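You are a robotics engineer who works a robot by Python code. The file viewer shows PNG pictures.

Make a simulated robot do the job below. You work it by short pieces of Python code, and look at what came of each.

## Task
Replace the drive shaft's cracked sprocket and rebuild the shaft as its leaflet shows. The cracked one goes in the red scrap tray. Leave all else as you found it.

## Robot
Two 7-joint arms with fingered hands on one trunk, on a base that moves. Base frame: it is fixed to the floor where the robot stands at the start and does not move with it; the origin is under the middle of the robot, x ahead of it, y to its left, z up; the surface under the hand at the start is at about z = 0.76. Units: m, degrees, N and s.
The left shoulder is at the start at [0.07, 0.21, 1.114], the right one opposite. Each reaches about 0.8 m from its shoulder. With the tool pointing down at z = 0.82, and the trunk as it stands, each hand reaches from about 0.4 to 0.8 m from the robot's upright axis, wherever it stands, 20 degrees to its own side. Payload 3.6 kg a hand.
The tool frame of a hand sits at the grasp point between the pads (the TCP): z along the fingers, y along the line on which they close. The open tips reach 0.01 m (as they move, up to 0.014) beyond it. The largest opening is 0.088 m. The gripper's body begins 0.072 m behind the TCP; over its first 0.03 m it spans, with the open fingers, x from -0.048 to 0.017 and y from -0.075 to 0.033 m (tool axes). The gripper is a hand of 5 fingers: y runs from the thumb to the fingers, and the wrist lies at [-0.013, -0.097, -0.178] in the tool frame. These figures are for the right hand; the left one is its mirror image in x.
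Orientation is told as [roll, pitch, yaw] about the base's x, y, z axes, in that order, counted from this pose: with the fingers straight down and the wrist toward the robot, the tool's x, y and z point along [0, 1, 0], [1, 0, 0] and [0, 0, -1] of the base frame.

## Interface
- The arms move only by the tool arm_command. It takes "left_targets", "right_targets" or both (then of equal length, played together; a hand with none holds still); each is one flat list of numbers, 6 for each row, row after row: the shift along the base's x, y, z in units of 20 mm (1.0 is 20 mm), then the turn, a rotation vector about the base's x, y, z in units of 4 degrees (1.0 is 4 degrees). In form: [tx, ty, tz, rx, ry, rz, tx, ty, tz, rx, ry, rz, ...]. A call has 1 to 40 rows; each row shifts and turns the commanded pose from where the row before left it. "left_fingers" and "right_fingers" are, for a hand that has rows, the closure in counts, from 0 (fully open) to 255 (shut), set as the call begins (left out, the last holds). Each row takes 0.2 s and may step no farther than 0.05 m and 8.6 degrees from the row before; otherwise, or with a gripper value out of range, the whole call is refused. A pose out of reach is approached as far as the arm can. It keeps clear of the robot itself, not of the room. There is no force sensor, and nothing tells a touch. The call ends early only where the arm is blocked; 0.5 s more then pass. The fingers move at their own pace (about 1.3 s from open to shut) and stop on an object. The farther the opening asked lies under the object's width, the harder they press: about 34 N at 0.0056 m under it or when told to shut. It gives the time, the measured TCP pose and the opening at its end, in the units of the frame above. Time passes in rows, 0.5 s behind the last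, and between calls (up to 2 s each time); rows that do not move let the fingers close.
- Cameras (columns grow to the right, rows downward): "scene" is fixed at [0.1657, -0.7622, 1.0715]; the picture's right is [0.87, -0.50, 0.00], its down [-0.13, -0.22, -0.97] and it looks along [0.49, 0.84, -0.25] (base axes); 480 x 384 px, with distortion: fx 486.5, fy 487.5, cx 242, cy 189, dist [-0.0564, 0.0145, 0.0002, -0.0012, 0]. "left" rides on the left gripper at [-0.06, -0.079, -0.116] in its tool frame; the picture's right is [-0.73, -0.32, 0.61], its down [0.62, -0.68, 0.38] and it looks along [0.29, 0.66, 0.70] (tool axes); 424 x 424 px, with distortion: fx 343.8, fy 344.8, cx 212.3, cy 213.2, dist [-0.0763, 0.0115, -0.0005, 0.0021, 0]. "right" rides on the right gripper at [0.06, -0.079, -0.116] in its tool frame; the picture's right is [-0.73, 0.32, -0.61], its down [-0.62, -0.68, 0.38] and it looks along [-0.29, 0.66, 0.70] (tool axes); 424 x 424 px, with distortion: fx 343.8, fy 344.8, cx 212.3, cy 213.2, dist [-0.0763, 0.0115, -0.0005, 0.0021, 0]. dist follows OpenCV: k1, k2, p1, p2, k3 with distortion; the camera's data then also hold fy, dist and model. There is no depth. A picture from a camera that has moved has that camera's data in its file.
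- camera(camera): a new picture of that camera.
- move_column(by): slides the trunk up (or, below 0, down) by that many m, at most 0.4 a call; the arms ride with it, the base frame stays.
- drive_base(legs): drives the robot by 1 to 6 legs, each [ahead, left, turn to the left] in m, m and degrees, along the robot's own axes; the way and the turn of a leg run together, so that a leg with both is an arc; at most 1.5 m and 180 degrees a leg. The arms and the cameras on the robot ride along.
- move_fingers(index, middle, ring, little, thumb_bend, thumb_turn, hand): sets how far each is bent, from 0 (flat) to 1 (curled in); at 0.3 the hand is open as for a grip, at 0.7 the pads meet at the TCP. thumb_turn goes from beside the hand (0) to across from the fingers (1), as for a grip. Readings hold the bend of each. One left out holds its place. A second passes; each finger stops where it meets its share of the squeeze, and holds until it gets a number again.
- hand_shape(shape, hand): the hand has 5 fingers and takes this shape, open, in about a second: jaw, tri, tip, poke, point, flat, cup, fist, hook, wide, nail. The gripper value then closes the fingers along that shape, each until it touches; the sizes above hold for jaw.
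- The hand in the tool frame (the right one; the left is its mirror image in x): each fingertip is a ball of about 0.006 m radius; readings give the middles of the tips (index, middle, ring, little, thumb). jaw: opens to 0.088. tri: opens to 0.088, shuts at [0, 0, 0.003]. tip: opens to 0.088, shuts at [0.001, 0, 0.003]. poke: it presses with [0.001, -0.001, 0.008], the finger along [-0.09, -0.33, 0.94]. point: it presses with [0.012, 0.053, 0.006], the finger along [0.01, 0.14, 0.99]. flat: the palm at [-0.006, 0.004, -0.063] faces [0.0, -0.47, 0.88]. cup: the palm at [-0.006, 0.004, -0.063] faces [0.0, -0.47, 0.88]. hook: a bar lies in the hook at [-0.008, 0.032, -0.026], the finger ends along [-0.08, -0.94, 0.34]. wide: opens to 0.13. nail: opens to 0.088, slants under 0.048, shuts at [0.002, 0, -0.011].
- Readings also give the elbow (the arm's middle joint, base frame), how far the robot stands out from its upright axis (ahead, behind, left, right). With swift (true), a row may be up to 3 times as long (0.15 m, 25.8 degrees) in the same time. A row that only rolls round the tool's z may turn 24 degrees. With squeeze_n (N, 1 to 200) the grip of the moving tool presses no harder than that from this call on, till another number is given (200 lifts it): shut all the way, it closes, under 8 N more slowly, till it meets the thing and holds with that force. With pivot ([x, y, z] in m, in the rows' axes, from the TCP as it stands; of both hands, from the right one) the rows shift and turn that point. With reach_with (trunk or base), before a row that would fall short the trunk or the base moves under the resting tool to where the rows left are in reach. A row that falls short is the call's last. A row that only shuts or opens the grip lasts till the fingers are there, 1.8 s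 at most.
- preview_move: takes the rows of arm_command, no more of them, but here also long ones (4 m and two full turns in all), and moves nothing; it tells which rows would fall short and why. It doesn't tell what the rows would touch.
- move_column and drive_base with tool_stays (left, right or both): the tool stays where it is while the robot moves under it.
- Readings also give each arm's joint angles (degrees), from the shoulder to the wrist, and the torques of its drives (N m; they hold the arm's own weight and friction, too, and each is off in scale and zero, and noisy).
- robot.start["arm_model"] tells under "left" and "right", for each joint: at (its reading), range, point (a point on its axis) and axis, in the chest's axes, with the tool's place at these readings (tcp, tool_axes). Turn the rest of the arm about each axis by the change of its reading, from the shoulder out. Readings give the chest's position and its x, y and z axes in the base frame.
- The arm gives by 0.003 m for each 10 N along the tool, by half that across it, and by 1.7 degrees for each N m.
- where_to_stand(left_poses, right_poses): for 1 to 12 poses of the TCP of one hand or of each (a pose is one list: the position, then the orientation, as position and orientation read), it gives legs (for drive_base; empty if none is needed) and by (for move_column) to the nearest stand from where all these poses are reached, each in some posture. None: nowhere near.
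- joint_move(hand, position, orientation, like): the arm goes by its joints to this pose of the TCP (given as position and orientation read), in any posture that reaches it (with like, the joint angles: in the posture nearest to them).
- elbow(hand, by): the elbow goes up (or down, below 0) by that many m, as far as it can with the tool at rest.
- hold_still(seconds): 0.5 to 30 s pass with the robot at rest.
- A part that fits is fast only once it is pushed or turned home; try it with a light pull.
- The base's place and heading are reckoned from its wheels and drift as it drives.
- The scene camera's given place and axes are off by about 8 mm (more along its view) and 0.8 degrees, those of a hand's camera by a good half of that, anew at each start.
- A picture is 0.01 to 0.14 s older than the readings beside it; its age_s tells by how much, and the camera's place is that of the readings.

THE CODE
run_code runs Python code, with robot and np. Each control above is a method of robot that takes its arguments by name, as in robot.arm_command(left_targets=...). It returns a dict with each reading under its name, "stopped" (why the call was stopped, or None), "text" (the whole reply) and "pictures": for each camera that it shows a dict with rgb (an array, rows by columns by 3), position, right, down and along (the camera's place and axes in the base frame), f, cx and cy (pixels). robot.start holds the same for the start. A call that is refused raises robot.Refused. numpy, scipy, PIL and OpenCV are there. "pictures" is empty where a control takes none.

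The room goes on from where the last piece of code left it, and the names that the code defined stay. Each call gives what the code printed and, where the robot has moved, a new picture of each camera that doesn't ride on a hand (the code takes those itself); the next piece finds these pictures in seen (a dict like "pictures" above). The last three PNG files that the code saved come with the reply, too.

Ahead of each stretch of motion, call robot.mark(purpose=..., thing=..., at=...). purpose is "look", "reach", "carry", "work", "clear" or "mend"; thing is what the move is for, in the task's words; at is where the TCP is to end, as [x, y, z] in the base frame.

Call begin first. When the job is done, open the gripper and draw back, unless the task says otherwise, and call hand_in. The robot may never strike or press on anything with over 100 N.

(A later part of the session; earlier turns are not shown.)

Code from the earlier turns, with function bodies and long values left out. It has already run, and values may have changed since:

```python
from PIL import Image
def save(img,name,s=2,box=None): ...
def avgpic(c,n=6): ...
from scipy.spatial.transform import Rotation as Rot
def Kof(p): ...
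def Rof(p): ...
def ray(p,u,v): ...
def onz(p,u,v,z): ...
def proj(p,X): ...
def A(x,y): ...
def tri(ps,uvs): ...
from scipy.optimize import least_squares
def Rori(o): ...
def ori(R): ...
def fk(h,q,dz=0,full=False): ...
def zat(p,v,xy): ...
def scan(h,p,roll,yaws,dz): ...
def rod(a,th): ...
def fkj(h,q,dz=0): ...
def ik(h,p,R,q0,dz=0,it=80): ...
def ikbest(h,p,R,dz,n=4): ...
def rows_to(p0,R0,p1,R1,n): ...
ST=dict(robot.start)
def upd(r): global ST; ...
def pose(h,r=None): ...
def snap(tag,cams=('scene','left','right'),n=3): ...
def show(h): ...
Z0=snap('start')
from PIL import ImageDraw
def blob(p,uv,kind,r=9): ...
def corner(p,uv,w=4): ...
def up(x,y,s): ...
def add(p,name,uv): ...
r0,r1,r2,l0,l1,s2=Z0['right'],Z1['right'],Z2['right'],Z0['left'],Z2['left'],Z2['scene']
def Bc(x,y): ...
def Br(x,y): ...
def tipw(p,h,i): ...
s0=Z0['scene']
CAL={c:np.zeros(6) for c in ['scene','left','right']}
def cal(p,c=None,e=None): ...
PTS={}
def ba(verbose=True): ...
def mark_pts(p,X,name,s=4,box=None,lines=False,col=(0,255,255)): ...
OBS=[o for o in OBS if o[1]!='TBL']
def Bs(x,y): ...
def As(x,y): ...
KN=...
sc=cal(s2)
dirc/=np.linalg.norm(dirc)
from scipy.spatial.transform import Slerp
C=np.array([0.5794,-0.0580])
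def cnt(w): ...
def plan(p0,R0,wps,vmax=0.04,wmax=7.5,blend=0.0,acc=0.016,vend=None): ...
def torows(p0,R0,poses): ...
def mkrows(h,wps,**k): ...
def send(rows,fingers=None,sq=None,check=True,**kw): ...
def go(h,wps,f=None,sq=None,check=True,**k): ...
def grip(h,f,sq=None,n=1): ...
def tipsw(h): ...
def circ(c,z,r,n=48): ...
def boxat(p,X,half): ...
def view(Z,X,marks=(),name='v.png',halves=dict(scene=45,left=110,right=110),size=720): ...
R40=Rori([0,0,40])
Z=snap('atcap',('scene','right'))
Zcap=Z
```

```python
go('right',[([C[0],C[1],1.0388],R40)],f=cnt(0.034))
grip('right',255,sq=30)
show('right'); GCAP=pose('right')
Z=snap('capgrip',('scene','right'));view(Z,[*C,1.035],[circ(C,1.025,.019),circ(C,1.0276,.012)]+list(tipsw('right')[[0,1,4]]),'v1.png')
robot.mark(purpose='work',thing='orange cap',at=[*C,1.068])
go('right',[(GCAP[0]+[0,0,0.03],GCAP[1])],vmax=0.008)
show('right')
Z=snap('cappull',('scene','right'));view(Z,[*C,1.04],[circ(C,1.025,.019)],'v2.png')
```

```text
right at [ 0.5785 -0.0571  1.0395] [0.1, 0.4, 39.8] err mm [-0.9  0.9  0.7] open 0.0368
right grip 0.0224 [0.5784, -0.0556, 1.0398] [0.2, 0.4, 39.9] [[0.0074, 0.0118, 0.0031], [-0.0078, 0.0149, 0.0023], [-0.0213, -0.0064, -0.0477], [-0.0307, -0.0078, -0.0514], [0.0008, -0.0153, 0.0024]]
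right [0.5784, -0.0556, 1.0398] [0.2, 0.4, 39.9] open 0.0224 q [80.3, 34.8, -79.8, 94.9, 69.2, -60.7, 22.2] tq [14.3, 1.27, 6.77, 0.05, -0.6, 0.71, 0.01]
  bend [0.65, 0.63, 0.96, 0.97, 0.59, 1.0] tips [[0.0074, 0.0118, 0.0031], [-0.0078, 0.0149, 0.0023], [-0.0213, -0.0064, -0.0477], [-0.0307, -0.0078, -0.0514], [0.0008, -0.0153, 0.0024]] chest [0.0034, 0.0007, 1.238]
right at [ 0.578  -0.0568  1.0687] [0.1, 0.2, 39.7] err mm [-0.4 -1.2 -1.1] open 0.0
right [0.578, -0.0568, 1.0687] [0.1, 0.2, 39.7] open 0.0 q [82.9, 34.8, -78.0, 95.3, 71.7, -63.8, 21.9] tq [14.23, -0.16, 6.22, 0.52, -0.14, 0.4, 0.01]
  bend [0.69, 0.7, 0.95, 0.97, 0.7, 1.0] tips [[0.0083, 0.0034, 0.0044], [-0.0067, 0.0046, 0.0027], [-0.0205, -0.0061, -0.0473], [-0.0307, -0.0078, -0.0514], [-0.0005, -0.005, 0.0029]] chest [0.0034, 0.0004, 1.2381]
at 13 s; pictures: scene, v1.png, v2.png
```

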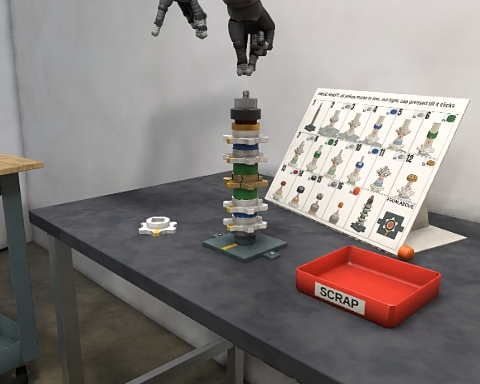

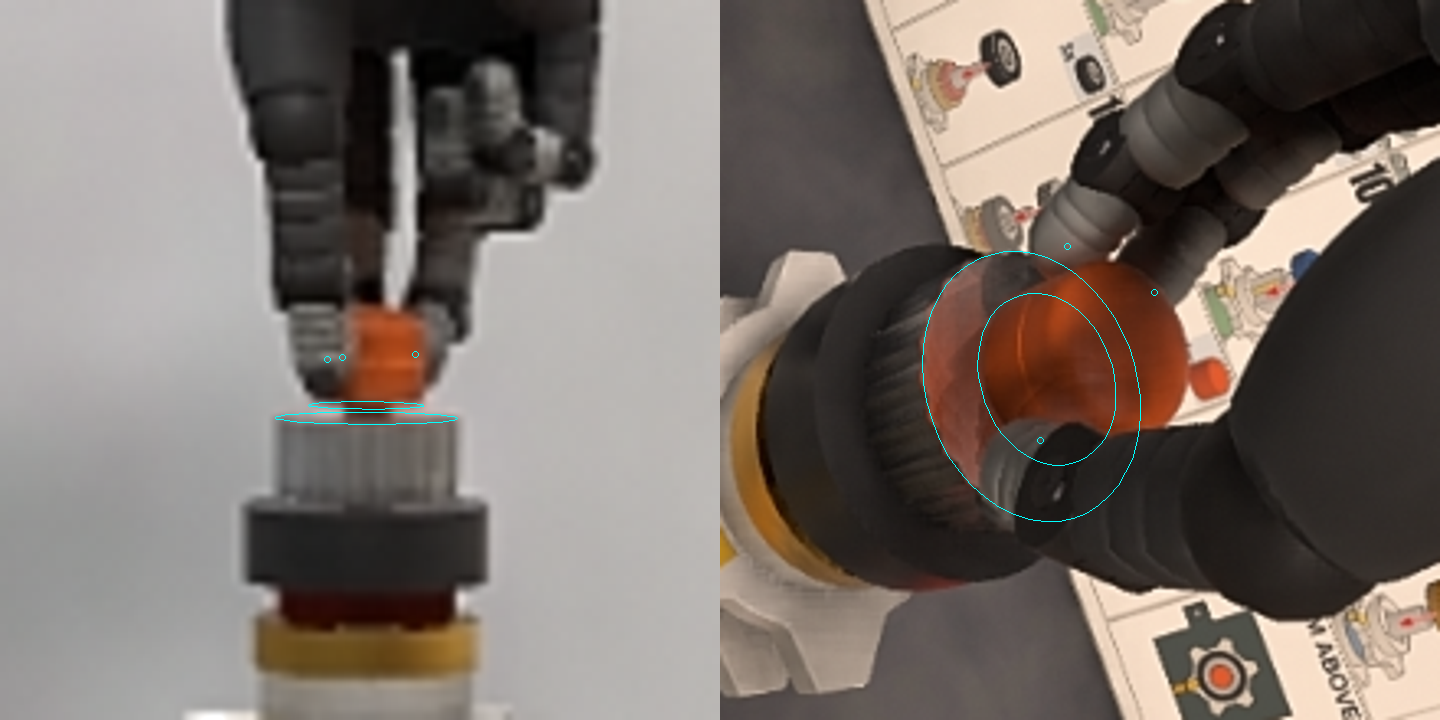

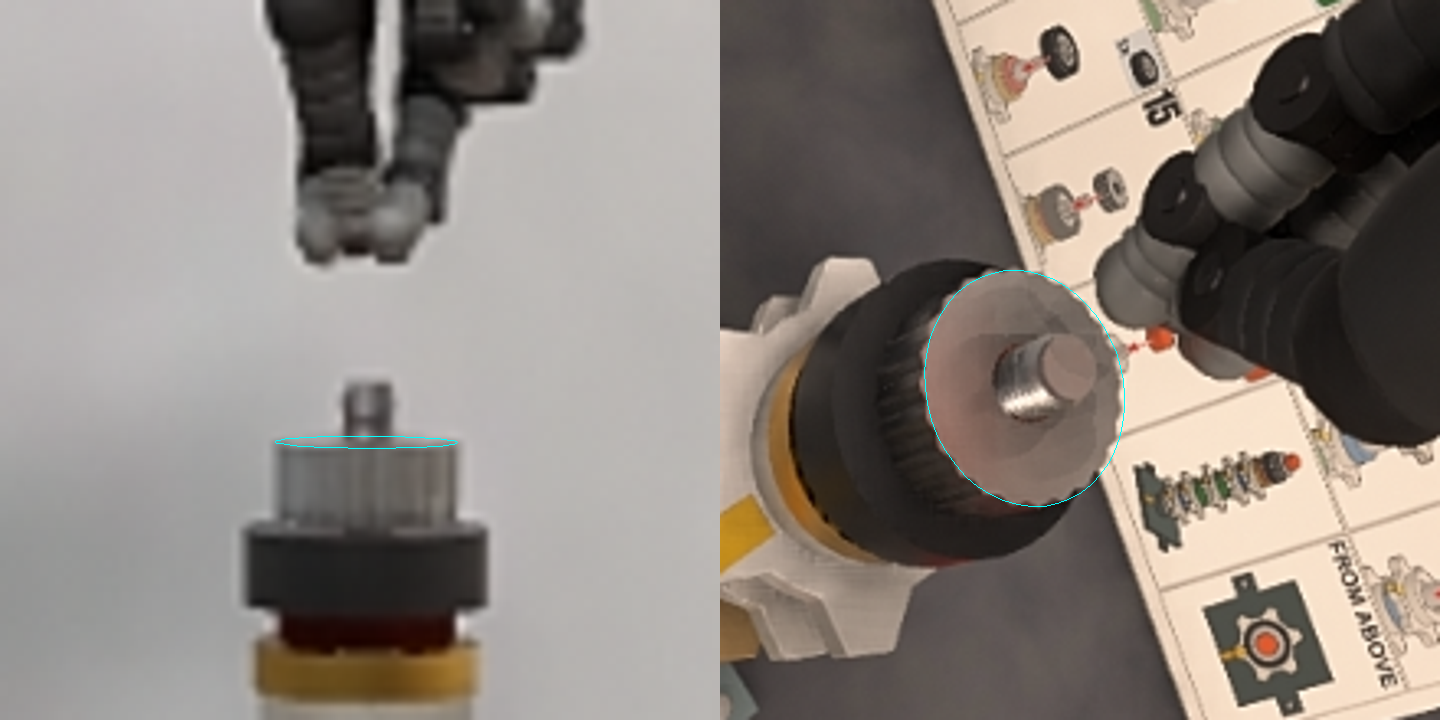

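```python
save(Z['scene']['rgb'],'a.png',8,(360,210,480,300))
Zb=snap('capfell',('scene','right','left'))
save(Zb['scene']['rgb'],'b.png',8,(360,210,480,300))
save(Zb['right']['rgb'],'c.png',2.5)
print(blob(Z['scene'],(406,252),'o',10),blob(Zb['scene'],(406,252),'o',10))
print(onz(cal(Zb['scene']),406,252,0.774))
```

```text
[405.2635 251.1485] [405.3697 251.0963]
[ 0.7879 -0.244   0.774 ]
at 13 s; pictures: a.png, b.png, c.png
```

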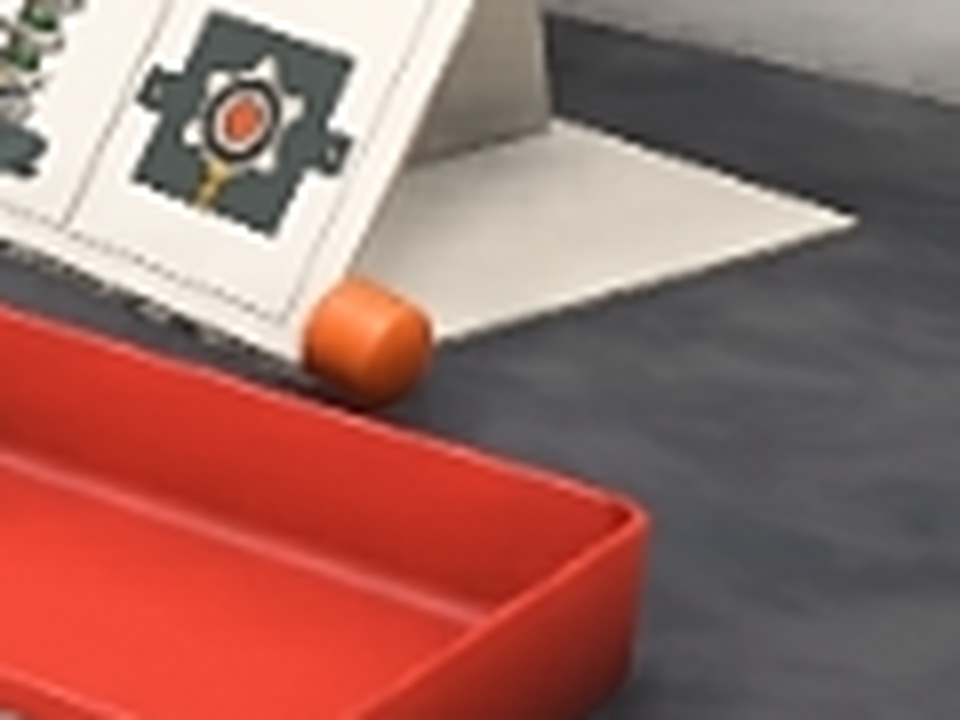

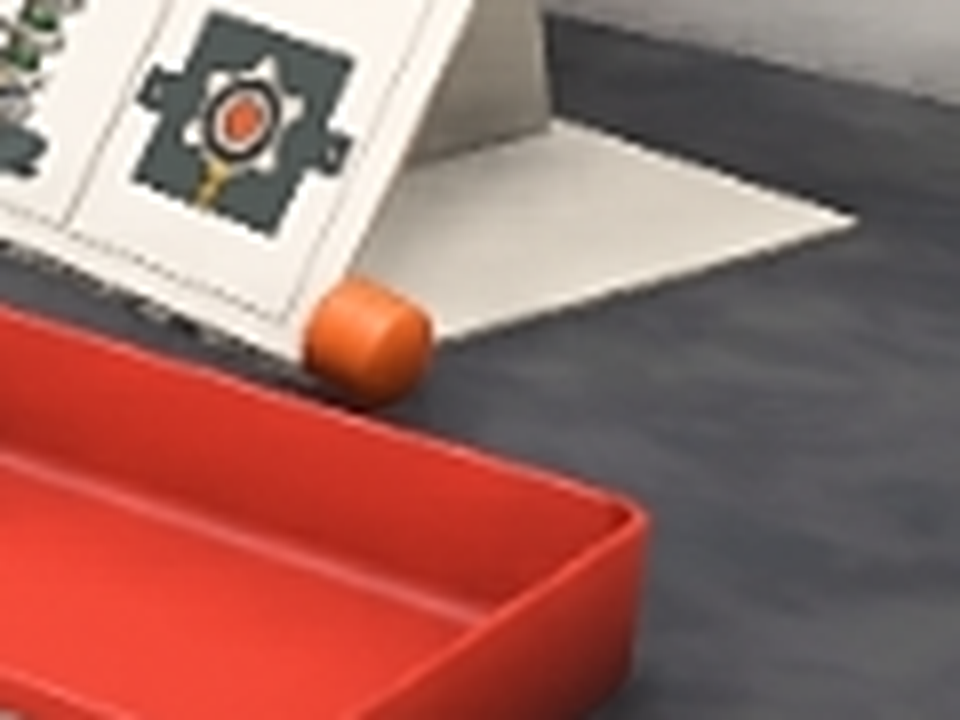

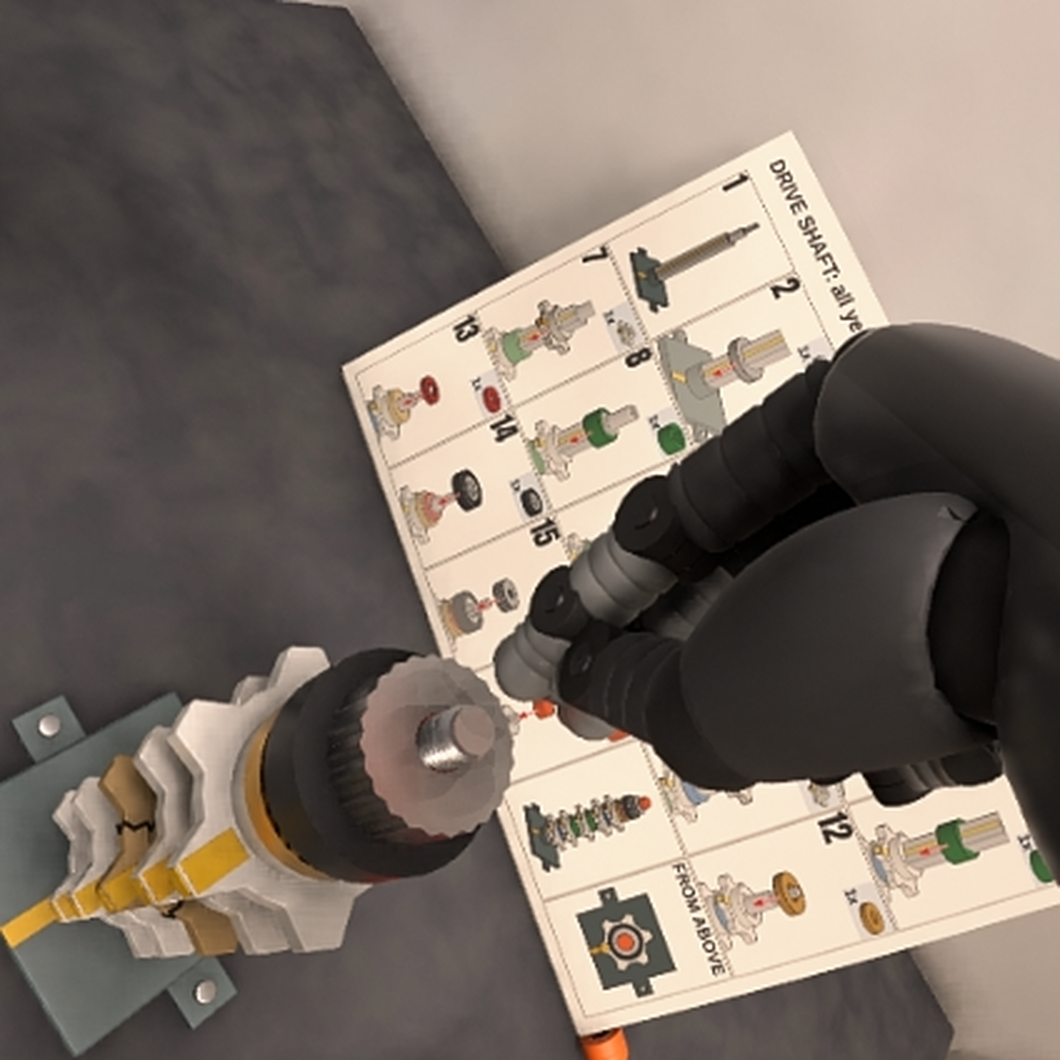

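```python
def pv(h,wps,**k):
    r=robot.preview_move(**{h+'_targets':[float(x) for x in mkrows(h,wps,**k).ravel()]});return r['text'].split('\n')[0]
for y0,y1 in [(0,100),(-15,110),(-30,120),(-45,105)]:
    print(y0,y1,pv('right',[([*C,1.05],Rori([0,0,y0])),([*C,1.02],Rori([0,0,y0])),([*C,1.02],Rori([0,0,y1]))],acc=0.1,wmax=8.5))
print(zat(cal(Z['scene']),90.5,C))
save(Zb['scene']['rgb'],'a.png',14,(222,80,270,130))
```

```text
0 100 every row is in reach
-15 110 every row is in reach
-30 120 every row is in reach
-45 105 every row is in reach
1.0369064630223177
at 13 s; pictures: scene, a.png
```

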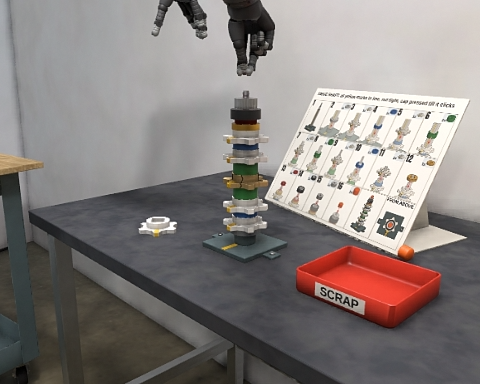

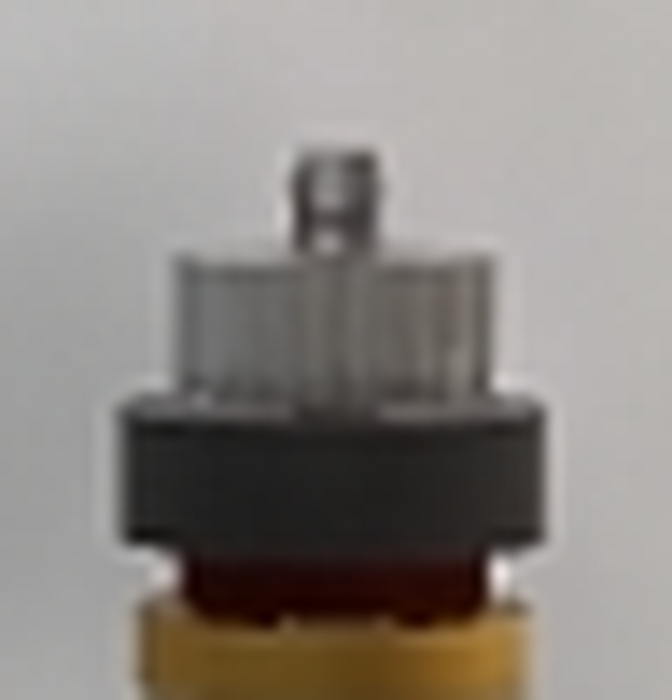

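```python
robot.mark(purpose='reach',thing='nut',at=[*C,1.021])
Rm20=Rori([0,0,-20])
go('right',[([*C,1.05],Rori([0,0,-5])),([*C,1.021],Rm20,0.012)],f=cnt(0.06),blend=0.01)
show('right')
Z=snap('atnut',('scene','right'));Znut=Z
view(Z,[*C,1.02],[circ(C,1.025,.019),circ(C,1.0084,.0255),circ(C,1.037,.004)]+list(tipsw('right')[[0,1,4]]))
```

```text
right at [ 0.5791 -0.0583  1.0233] [-0.1, -0.1, -19.7] err mm [-0.3 -0.3  2.3] open 0.0597
right [0.5791, -0.0583, 1.0233] [-0.1, -0.1, -19.7] open 0.0597 q [100.5, 21.0, -108.8, 95.4, 60.5, -78.5, 100.7] tq [14.61, -0.15, 5.3, -1.52, -0.45, -0.14, 0.02]
  bend [0.42, 0.43, 0.95, 0.96, 0.43, 0.99] tips [[0.0072, 0.0356, 0.003], [-0.0067, 0.0357, 0.0031], [-0.0205, -0.0061, -0.0473], [-0.0307, -0.0078, -0.0514], [-0.0002, -0.0372, 0.0029]] chest [0.0039, 0.0004, 1.2328]
at 15 s; pictures: scene, v.png
```

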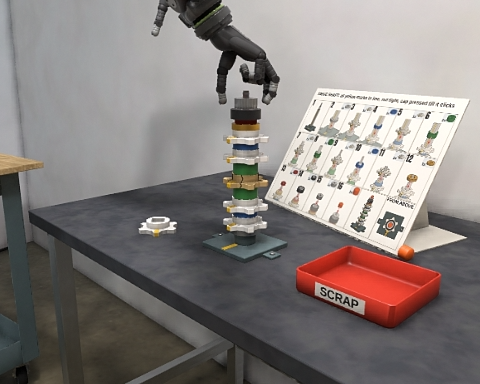

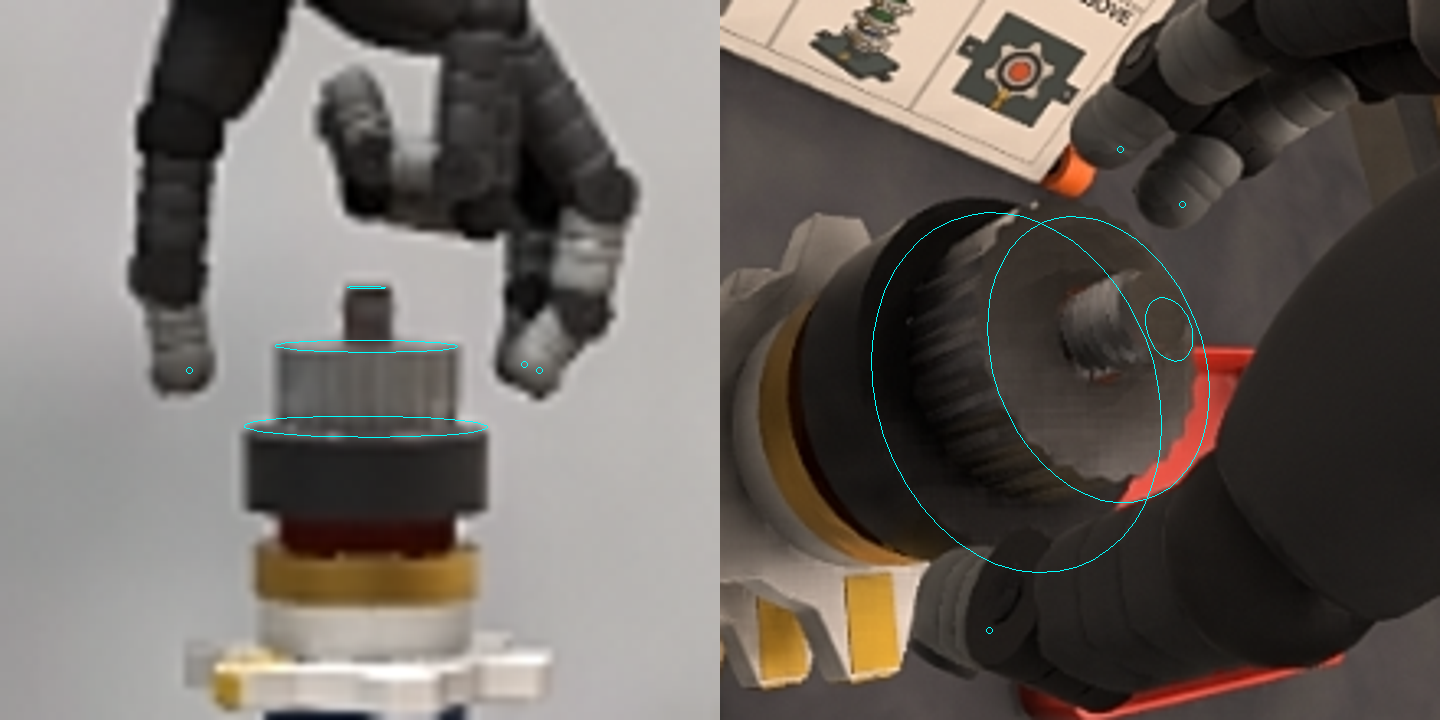

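```python
def zoom(p,box,s,name,gam=1.0,grid=10):
    a=(255*(p['rgb']/255.)**gam).astype(np.uint8)
    im=Image.fromarray(a).crop(box);im=im.resize((im.width*s,im.height*s),Image.BICUBIC);im.save(name)
zoom(Znut['right'],(60,180,280,400),6,'a.png',0.6)
zoom(Zb['right'],(0,210,220,430),6,'b.png',0.8)
zoom(Zcap['right'],(60,180,280,400),6,'c.png',0.6)
```

```text
at 15 s; pictures: a.png, b.png, c.png
```

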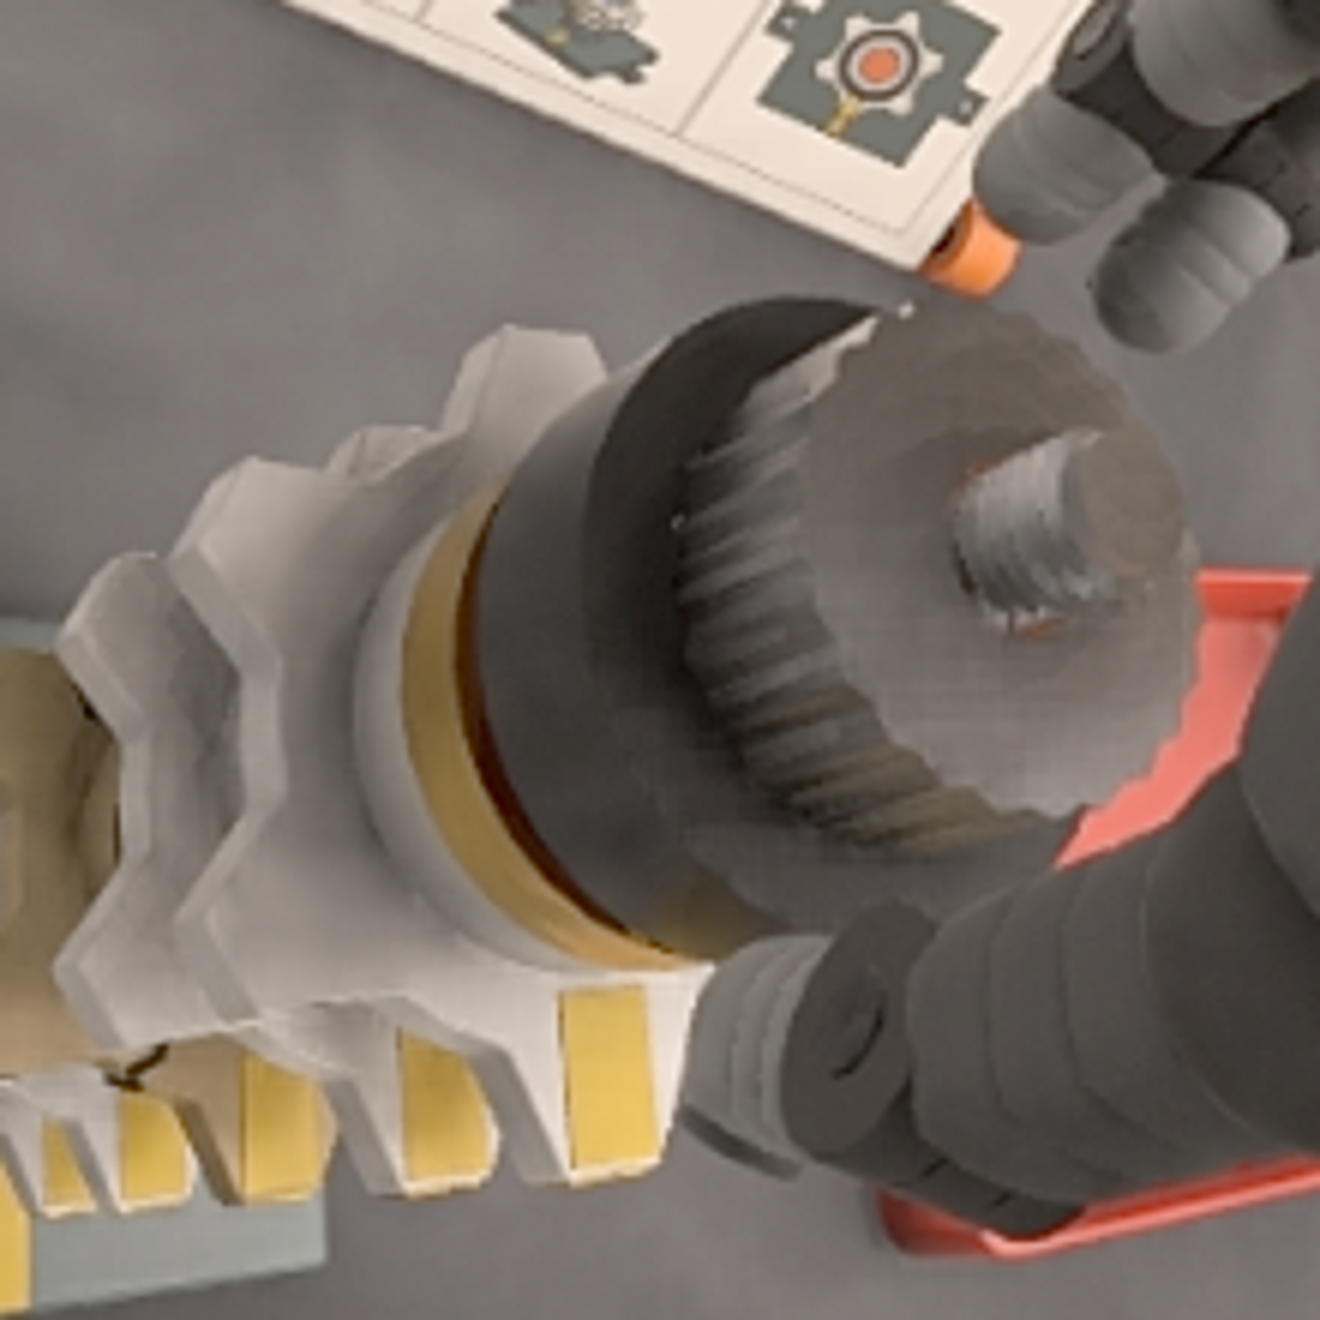

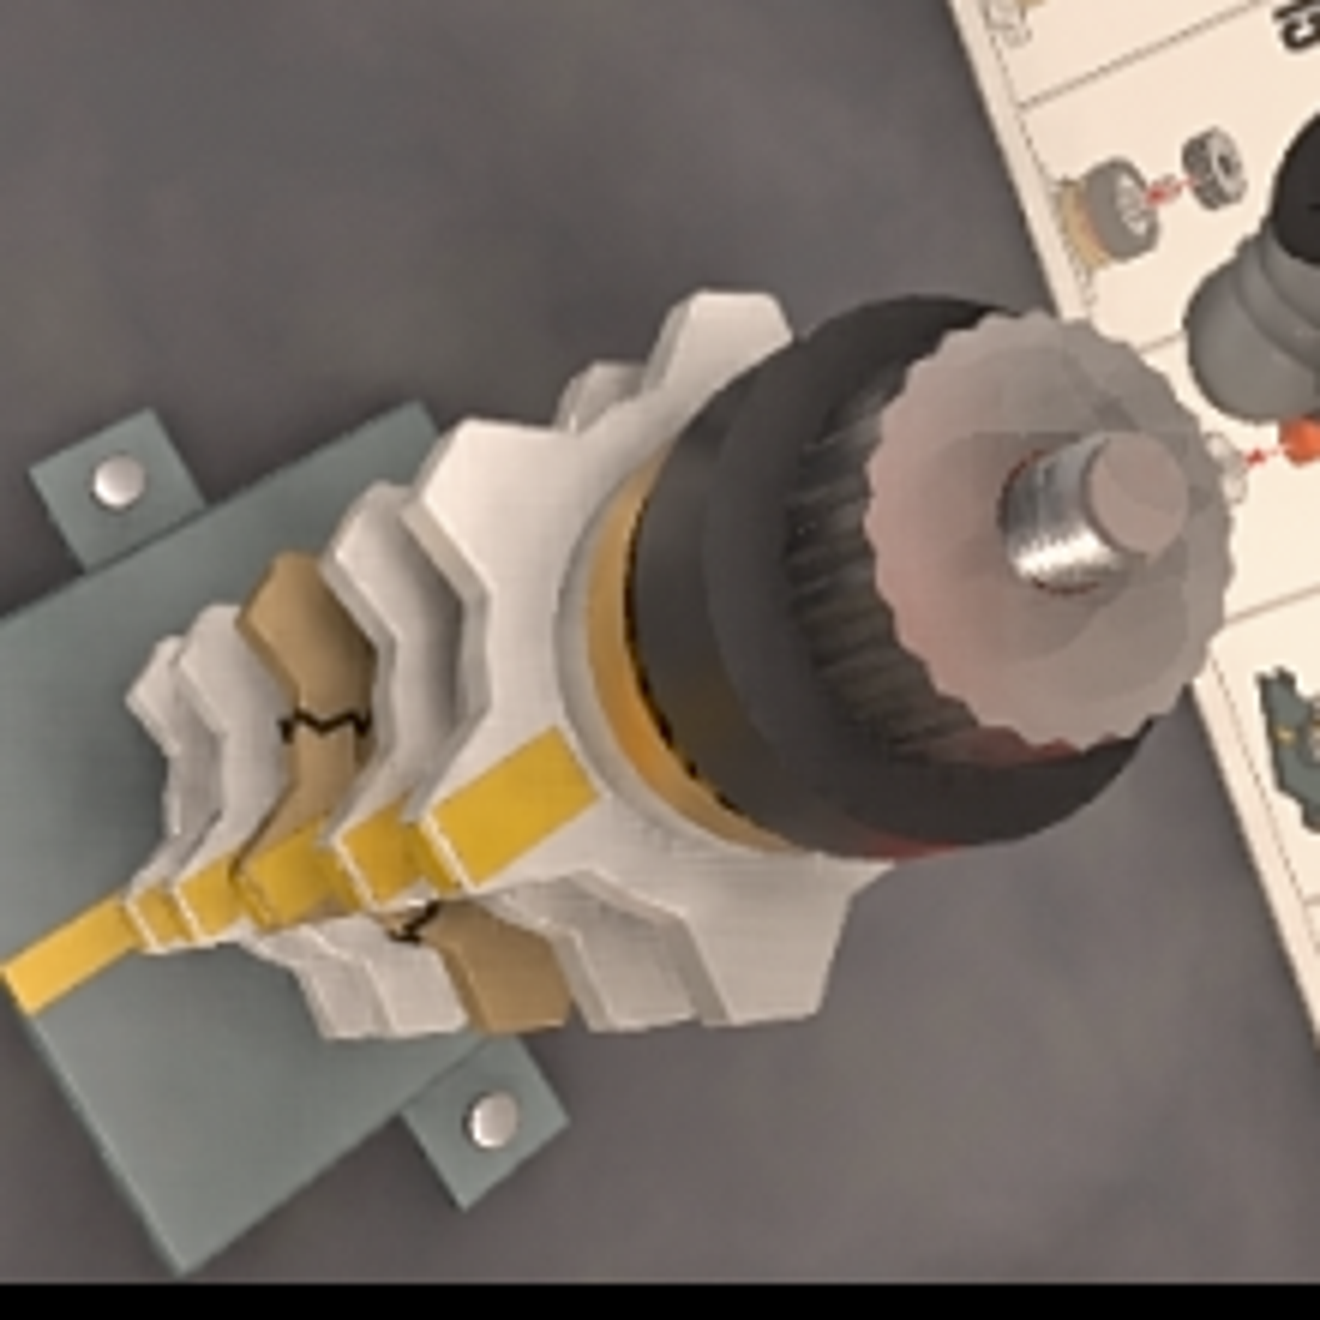

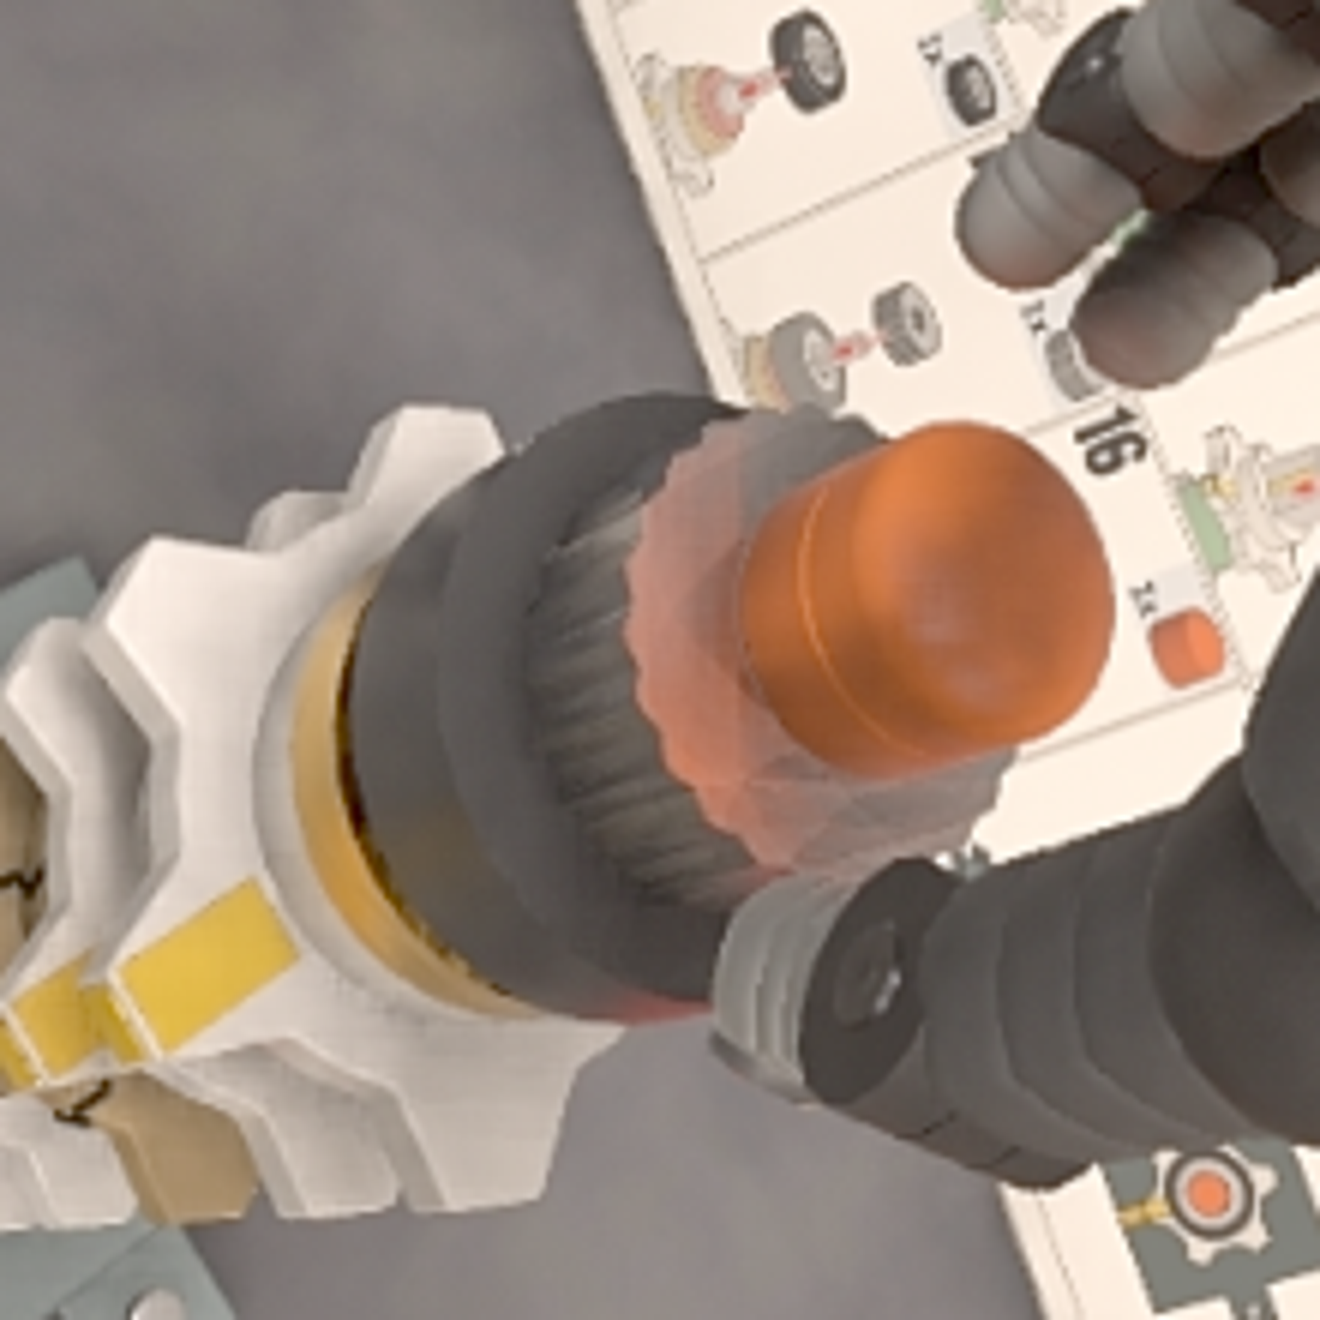

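```python
def addz(p,o,s,**pts):
    for n,(x,y) in pts.items(): add(p,n,(o[0]+x/s-.5,o[1]+y/s-.5))
addz(Znut['right'],(60,180),6,pintop=(1133,497),yA1=(563,992),yA2=(645,987),yA3=(574,1175),yA4=(658,1157),FA=(880,64),LBR=(918,270))
addz(Zb['right'],(0,210),6,pintop=(1138,492),yA1=(556,727),yA2=(602,795),yA3=(432,814),yA4=(476,884),bFR=(183,1275),scL=(119,482),scR=(493,1120))
addz(Zcap['right'],(60,180),6,yA1=(255,880),yA2=(300,953),yA3=(118,967),yA4=(164,1052),FA=(1209,1193))
addz(r2,(0,240),7,yA1=(528,498),yA2=(567,563),yA3=(411,573),yA4=(447,641))
addz(Zb['scene'],(222,80),14,pintop=(338,150))
add(Zb['right'],'FA',blob(Zb['right'],up(624,941,2.5),'o',6));add(s2,'FA',blob(s2,Bc(912,1013),'o',5));add(r0,'FA',blob(r0,up(257,213,2),'o',6));add(r1,'FA',blob(r1,up(197,297,2),'o',5))
add(Zb['right'],'LBL',corner(Zb['right'],up(342,366,2.5)));add(Zb['right'],'LTL',corner(Zb['right'],up(791,131,2.5)))
add(Zb['right'],'r13',blob(Zb['right'],up(491,399,2.5),'o',8));add(Zb['right'],'g8',blob(Zb['right'],up(670,438,2.5),'g',8))
addz(Zb['right'],(0,210),6,nuttop=(1050,528))
OBS=[o for o in OBS if not(o[1]=='nuttop' and o[0] is Zb['right'])]
ba()
```

```text
scene [ 1.9 -5.6 -9.2] [ 0.12 -0.1  -0.33] sd [1.6 1.6 2.4] [0.12 0.12 0.14]
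left [-6.6 -0.   9.7] [ 0.18 -0.17  0.22] sd [1.2 1.1 1.4] [0.2  0.19 0.14]
right [-7.7  1.8  1.5] [-0.12  0.07 -0.31] sd [0.7 0.6 0.8] [0.13 0.13 0.11]
FA [ 0.8013 -0.1923  0.8047] [1.2 1.1 1.4]
LBL [0.7774 0.1861 0.7634] [1.8 1.4 2.1]
LBR [ 0.7784 -0.2345  0.7658] [1.3 1.2 1.5]
LTL [0.9272 0.1867 1.025 ] [2.3 1.5 1.4]
LTR [ 0.9298 -0.2334  1.0248] [1.7 1.3 1.3]
TBR [ 1.1458 -0.4287  0.7586] [6.6 3.1 4.4]
b10 [ 0.8639 -0.0809  0.9155] [1.6 1.2 1.4]
bFR [ 0.5413 -0.1239  0.7697] [0.9 0.8 1.4]
c16 [ 0.8018 -0.0585  0.808 ] [1.4 1.1 1.5]
captop [ 0.5798 -0.0588  1.0445] [0.7 0.5 0.8]
g6 [ 0.909  -0.2152  0.9913] [1.6 1.2 1.3]
g8 [0.8638 0.0532 0.9151] [1.8 1.1 1.4]
nuttop [ 0.5797 -0.0586  1.0249] [0.7 0.6 0.9]
o16 [ 0.8203 -0.0817  0.8397] [1.4 1.1 1.4]
pintop [ 0.5812 -0.058   1.0366] [0.5 0.5 0.8]
r13 [0.8193 0.1203 0.8388] [1.7 1.2 1.7]
scL [0.5638 0.0068 0.7677] [0.9 0.8 1.6]
scR [ 0.5964 -0.1228  0.7681] [0.9 0.8 1.4]
yA1 [ 0.5569 -0.0602  0.9603] [0.5 0.5 1.2]
yA2 [ 0.5587 -0.0681  0.9612] [0.5 0.5 1.2]
yA3 [ 0.5423 -0.0637  0.9605] [0.5 0.5 1.2]
yA4 [ 0.5445 -0.0718  0.9603] [0.5 0.5 1.2]
kn [[-3.4, 0.8], [-3.5, 0.5], [-1.2, 1.5], [-1.2, 0.8], [0.3, 0.3], [0.1, -0.1], [0.0, -0.2], [0.2, 0.0], [-0.2, -0.5], [-0.0, -0.5], [-0.2, 0.1], [0.1, -0.1], [-0.5, -0.2], [-4.4, -1.6]] rms 0.15480968656825725
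at 15 s; pictures: none, as the robot has not moved
```

```python
C=np.array([0.5807,-0.0580])
go('right',[([*C,1.0210],Rm20)],f=cnt(0.047))
grip('right',cnt(0.0305),sq=25)
show('right')
Z=snap('nutgrip',('scene','right'));view(Z,[*C,1.02],[circ(C,1.025,.019),circ(C,1.0366,.004)],'v1.png')
def turnrows(dyaw,dz=0,step=14,dxy=(0,0)):
    n=int(np.ceil(abs(dyaw)/step))+1;w=np.ones(n);w[0]=w[-1]=0.5;w/=w.sum()
    return np.array([[dxy[0]/0.02*k,dxy[1]/0.02*k,dz/0.02*k,0,0,dyaw/4*k] for k in w])
robot.mark(purpose='work',thing='nut',at=[*C,1.022])
send({'right':turnrows(125,0.0007)})
show('right')
Z=snap('nutturn1',('scene','right'));Zt1=Z;view(Z,[*C,1.02],[circ(C,1.025,.019),circ(C,1.0366,.004)],'v2.png')
```

```text
right at [ 0.5817 -0.0569  1.0209] [-0.2, -0.1, -20.4] err mm [ 1.   1.1 -0.1] open 0.0389
right grip 0.0286 [0.5814, -0.057, 1.0212] [-0.2, -0.1, -20.5] [[0.0076, 0.0194, 0.0031], [-0.0082, 0.0215, 0.0031], [-0.0209, -0.0061, -0.052], [-0.03, -0.0055, -0.057], [-0.0003, -0.0223, 0.0027]]
right [0.5814, -0.057, 1.0212] [-0.2, -0.1, -20.5] open 0.0286 q [100.9, 20.3, -110.0, 94.5, 61.1, -77.7, 101.3] tq [14.81, 0.7, 5.47, -1.82, -0.66, 0.04, 0.02]
  bend [0.57, 0.56, 0.99, 1.0, 0.56, 1.0] tips [[0.0076, 0.0194, 0.0031], [-0.0082, 0.0215, 0.0031], [-0.0209, -0.0061, -0.052], [-0.03, -0.0055, -0.057], [-0.0003, -0.0223, 0.0027]] chest [0.0035, 0.0004, 1.2329]
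right [0.5797, -0.058, 1.0209] [0.0, -0.1, 104.5] open 0.0305 q [86.6, 22.6, -90.6, 59.6, 123.6, -73.8, -73.7] tq [15.88, -1.4, 5.59, 0.02, 0.73, 0.49, -0.05]
  bend [0.56, 0.57, 0.98, 0.99, 0.56, 1.0] tips [[0.0072, 0.0219, 0.0023], [-0.0067, 0.0206, 0.0027], [-0.0213, -0.0046, -0.0501], [-0.0307, -0.0069, -0.0549], [0.0009, -0.0235, 0.0024]] chest [0.0043, 0.0005, 1.2355]
at 20 s; pictures: scene, v1.png, v2.png
```

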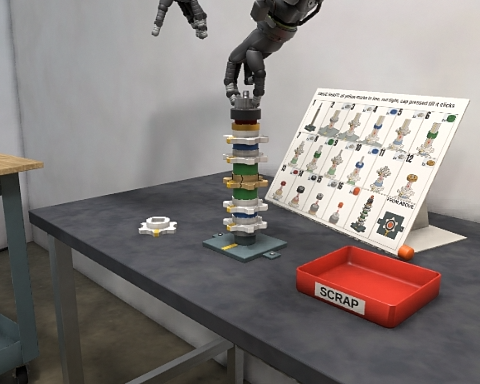

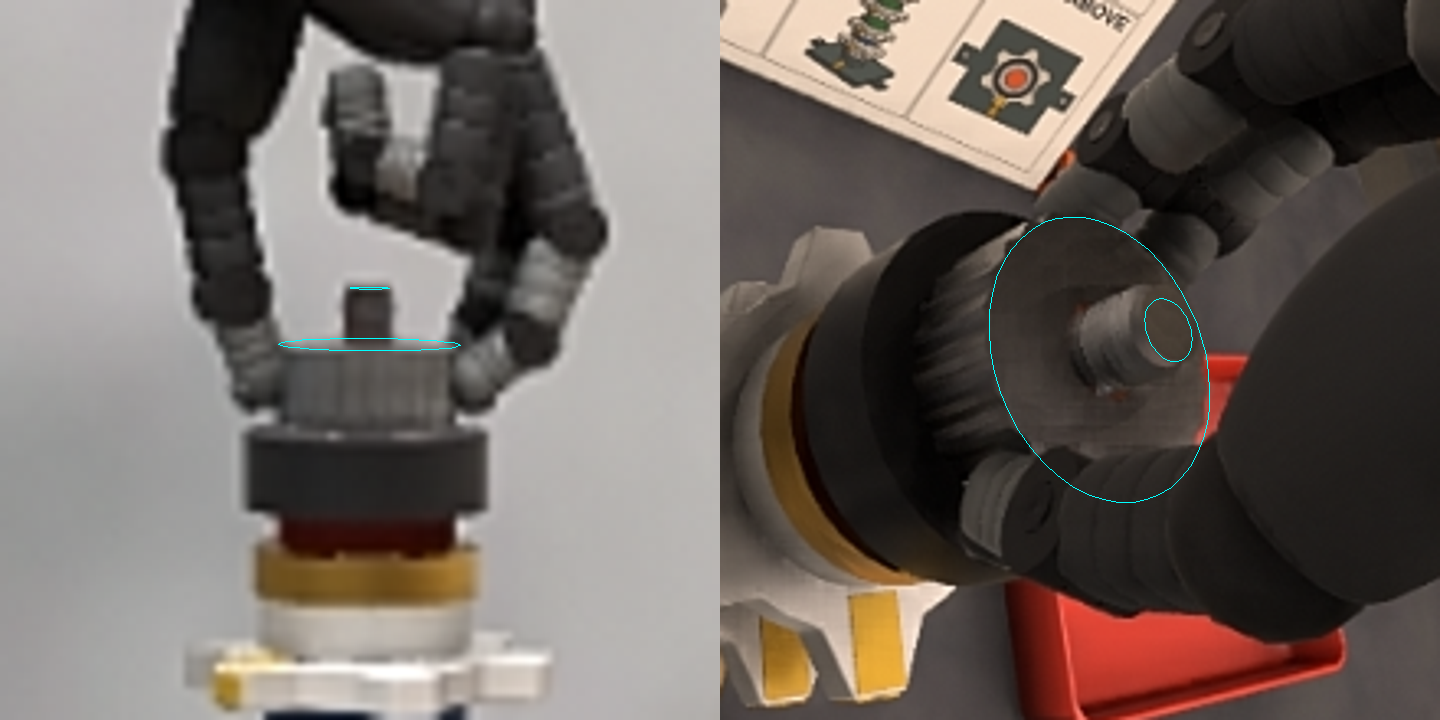

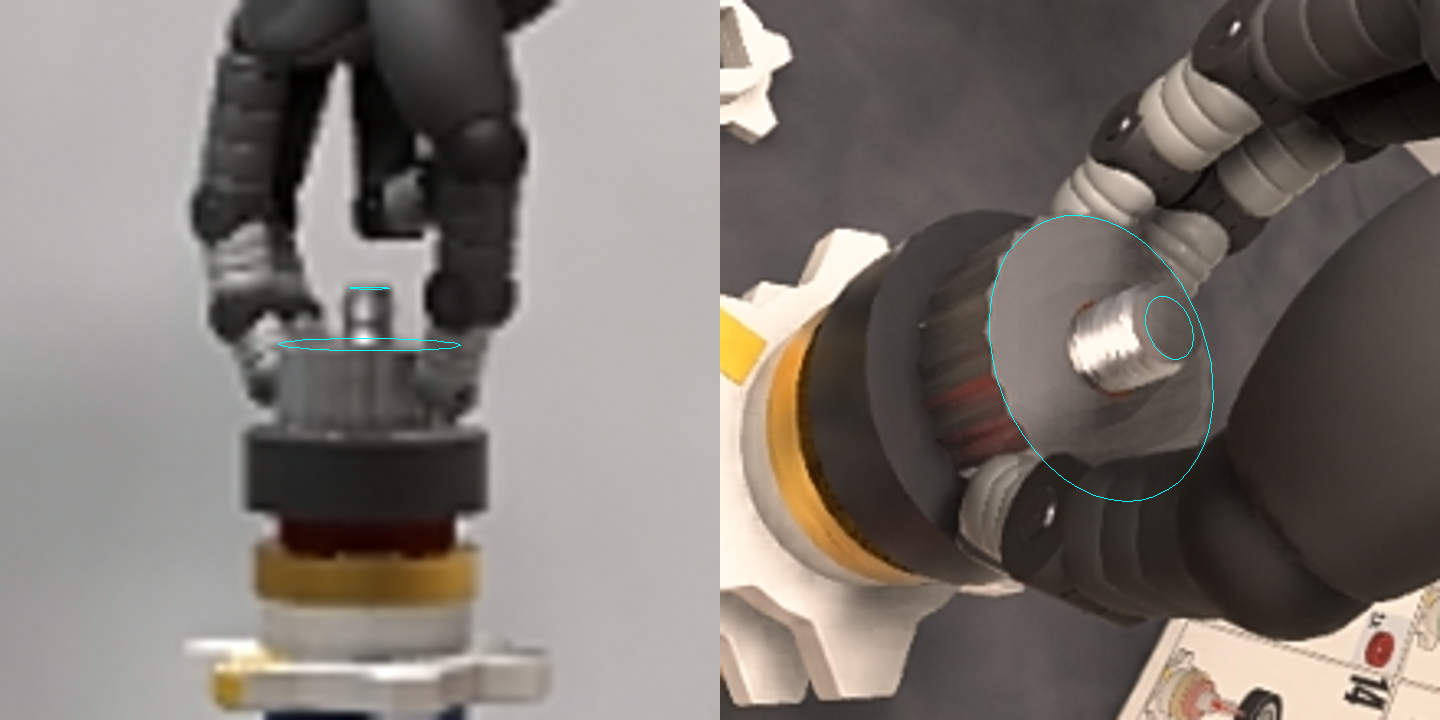

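```python
def back(yaw,z,w=0.052):
    p,R=pose('right');o=ST['right_orientation']
    rows=turnrows(yaw-o[2],z-p[2],step=20,dxy=C-p[:2])
    send({'right':np.r_[np.zeros((1,6)),rows]},{'right':cnt(w)})
    print('back',ST['right_position'],ST['right_orientation'],ST['right_opening'])
def stroke(dyaw,dz,w=0.0305,sq=25):
    send({'right':np.r_[np.zeros((1,6)),turnrows(dyaw,dz)]},{'right':cnt(w)},sq)
    print('stroke',ST['right_position'],ST['right_orientation'],ST['right_opening'],ST['right_joint torques'])
back(-20,1.021)
Za=snap('nutback1',('scene','right'));view(Za,[*C,1.02],[circ(C,1.025,.019),circ(C,1.0366,.004)],'v1.png')
def prof(p,u0,u1,v0,v1): return p['rgb'][v0:v1,u0:u1].astype(float).mean((1,2)).round(0)
print(prof(Znut['scene'],236,241,94,113));print(prof(Za['scene'],236,241,94,113))
stroke(125,0.003)
Z=snap('nutturn2',('scene','right'));view(Z,[*C,1.02],[circ(C,1.025,.019),circ(C,1.0366,.004)],'v2.png')
```

```text
back [0.5803, -0.0582, 1.0213] [0.1, -0.1, -19.4] 0.0529
[176. 175. 177. 169. 143.  86.  91.  92.  94.  95.  98.  97.  91.  74.  79.  87.  39.  31.  33.]
[177. 176. 178. 168. 141.  77.  85.  85.  85.  83.  83.  85.  83.  73.  81.  85.  44.  39.  41.]
stroke [0.5833, -0.0581, 1.0244] [0.0, 0.1, 105.3] 0.0293 [15.67, 0.53, 4.63, 0.23, 0.49, -0.33, 0.12]
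at 28 s; pictures: scene, v1.png, v2.png
```

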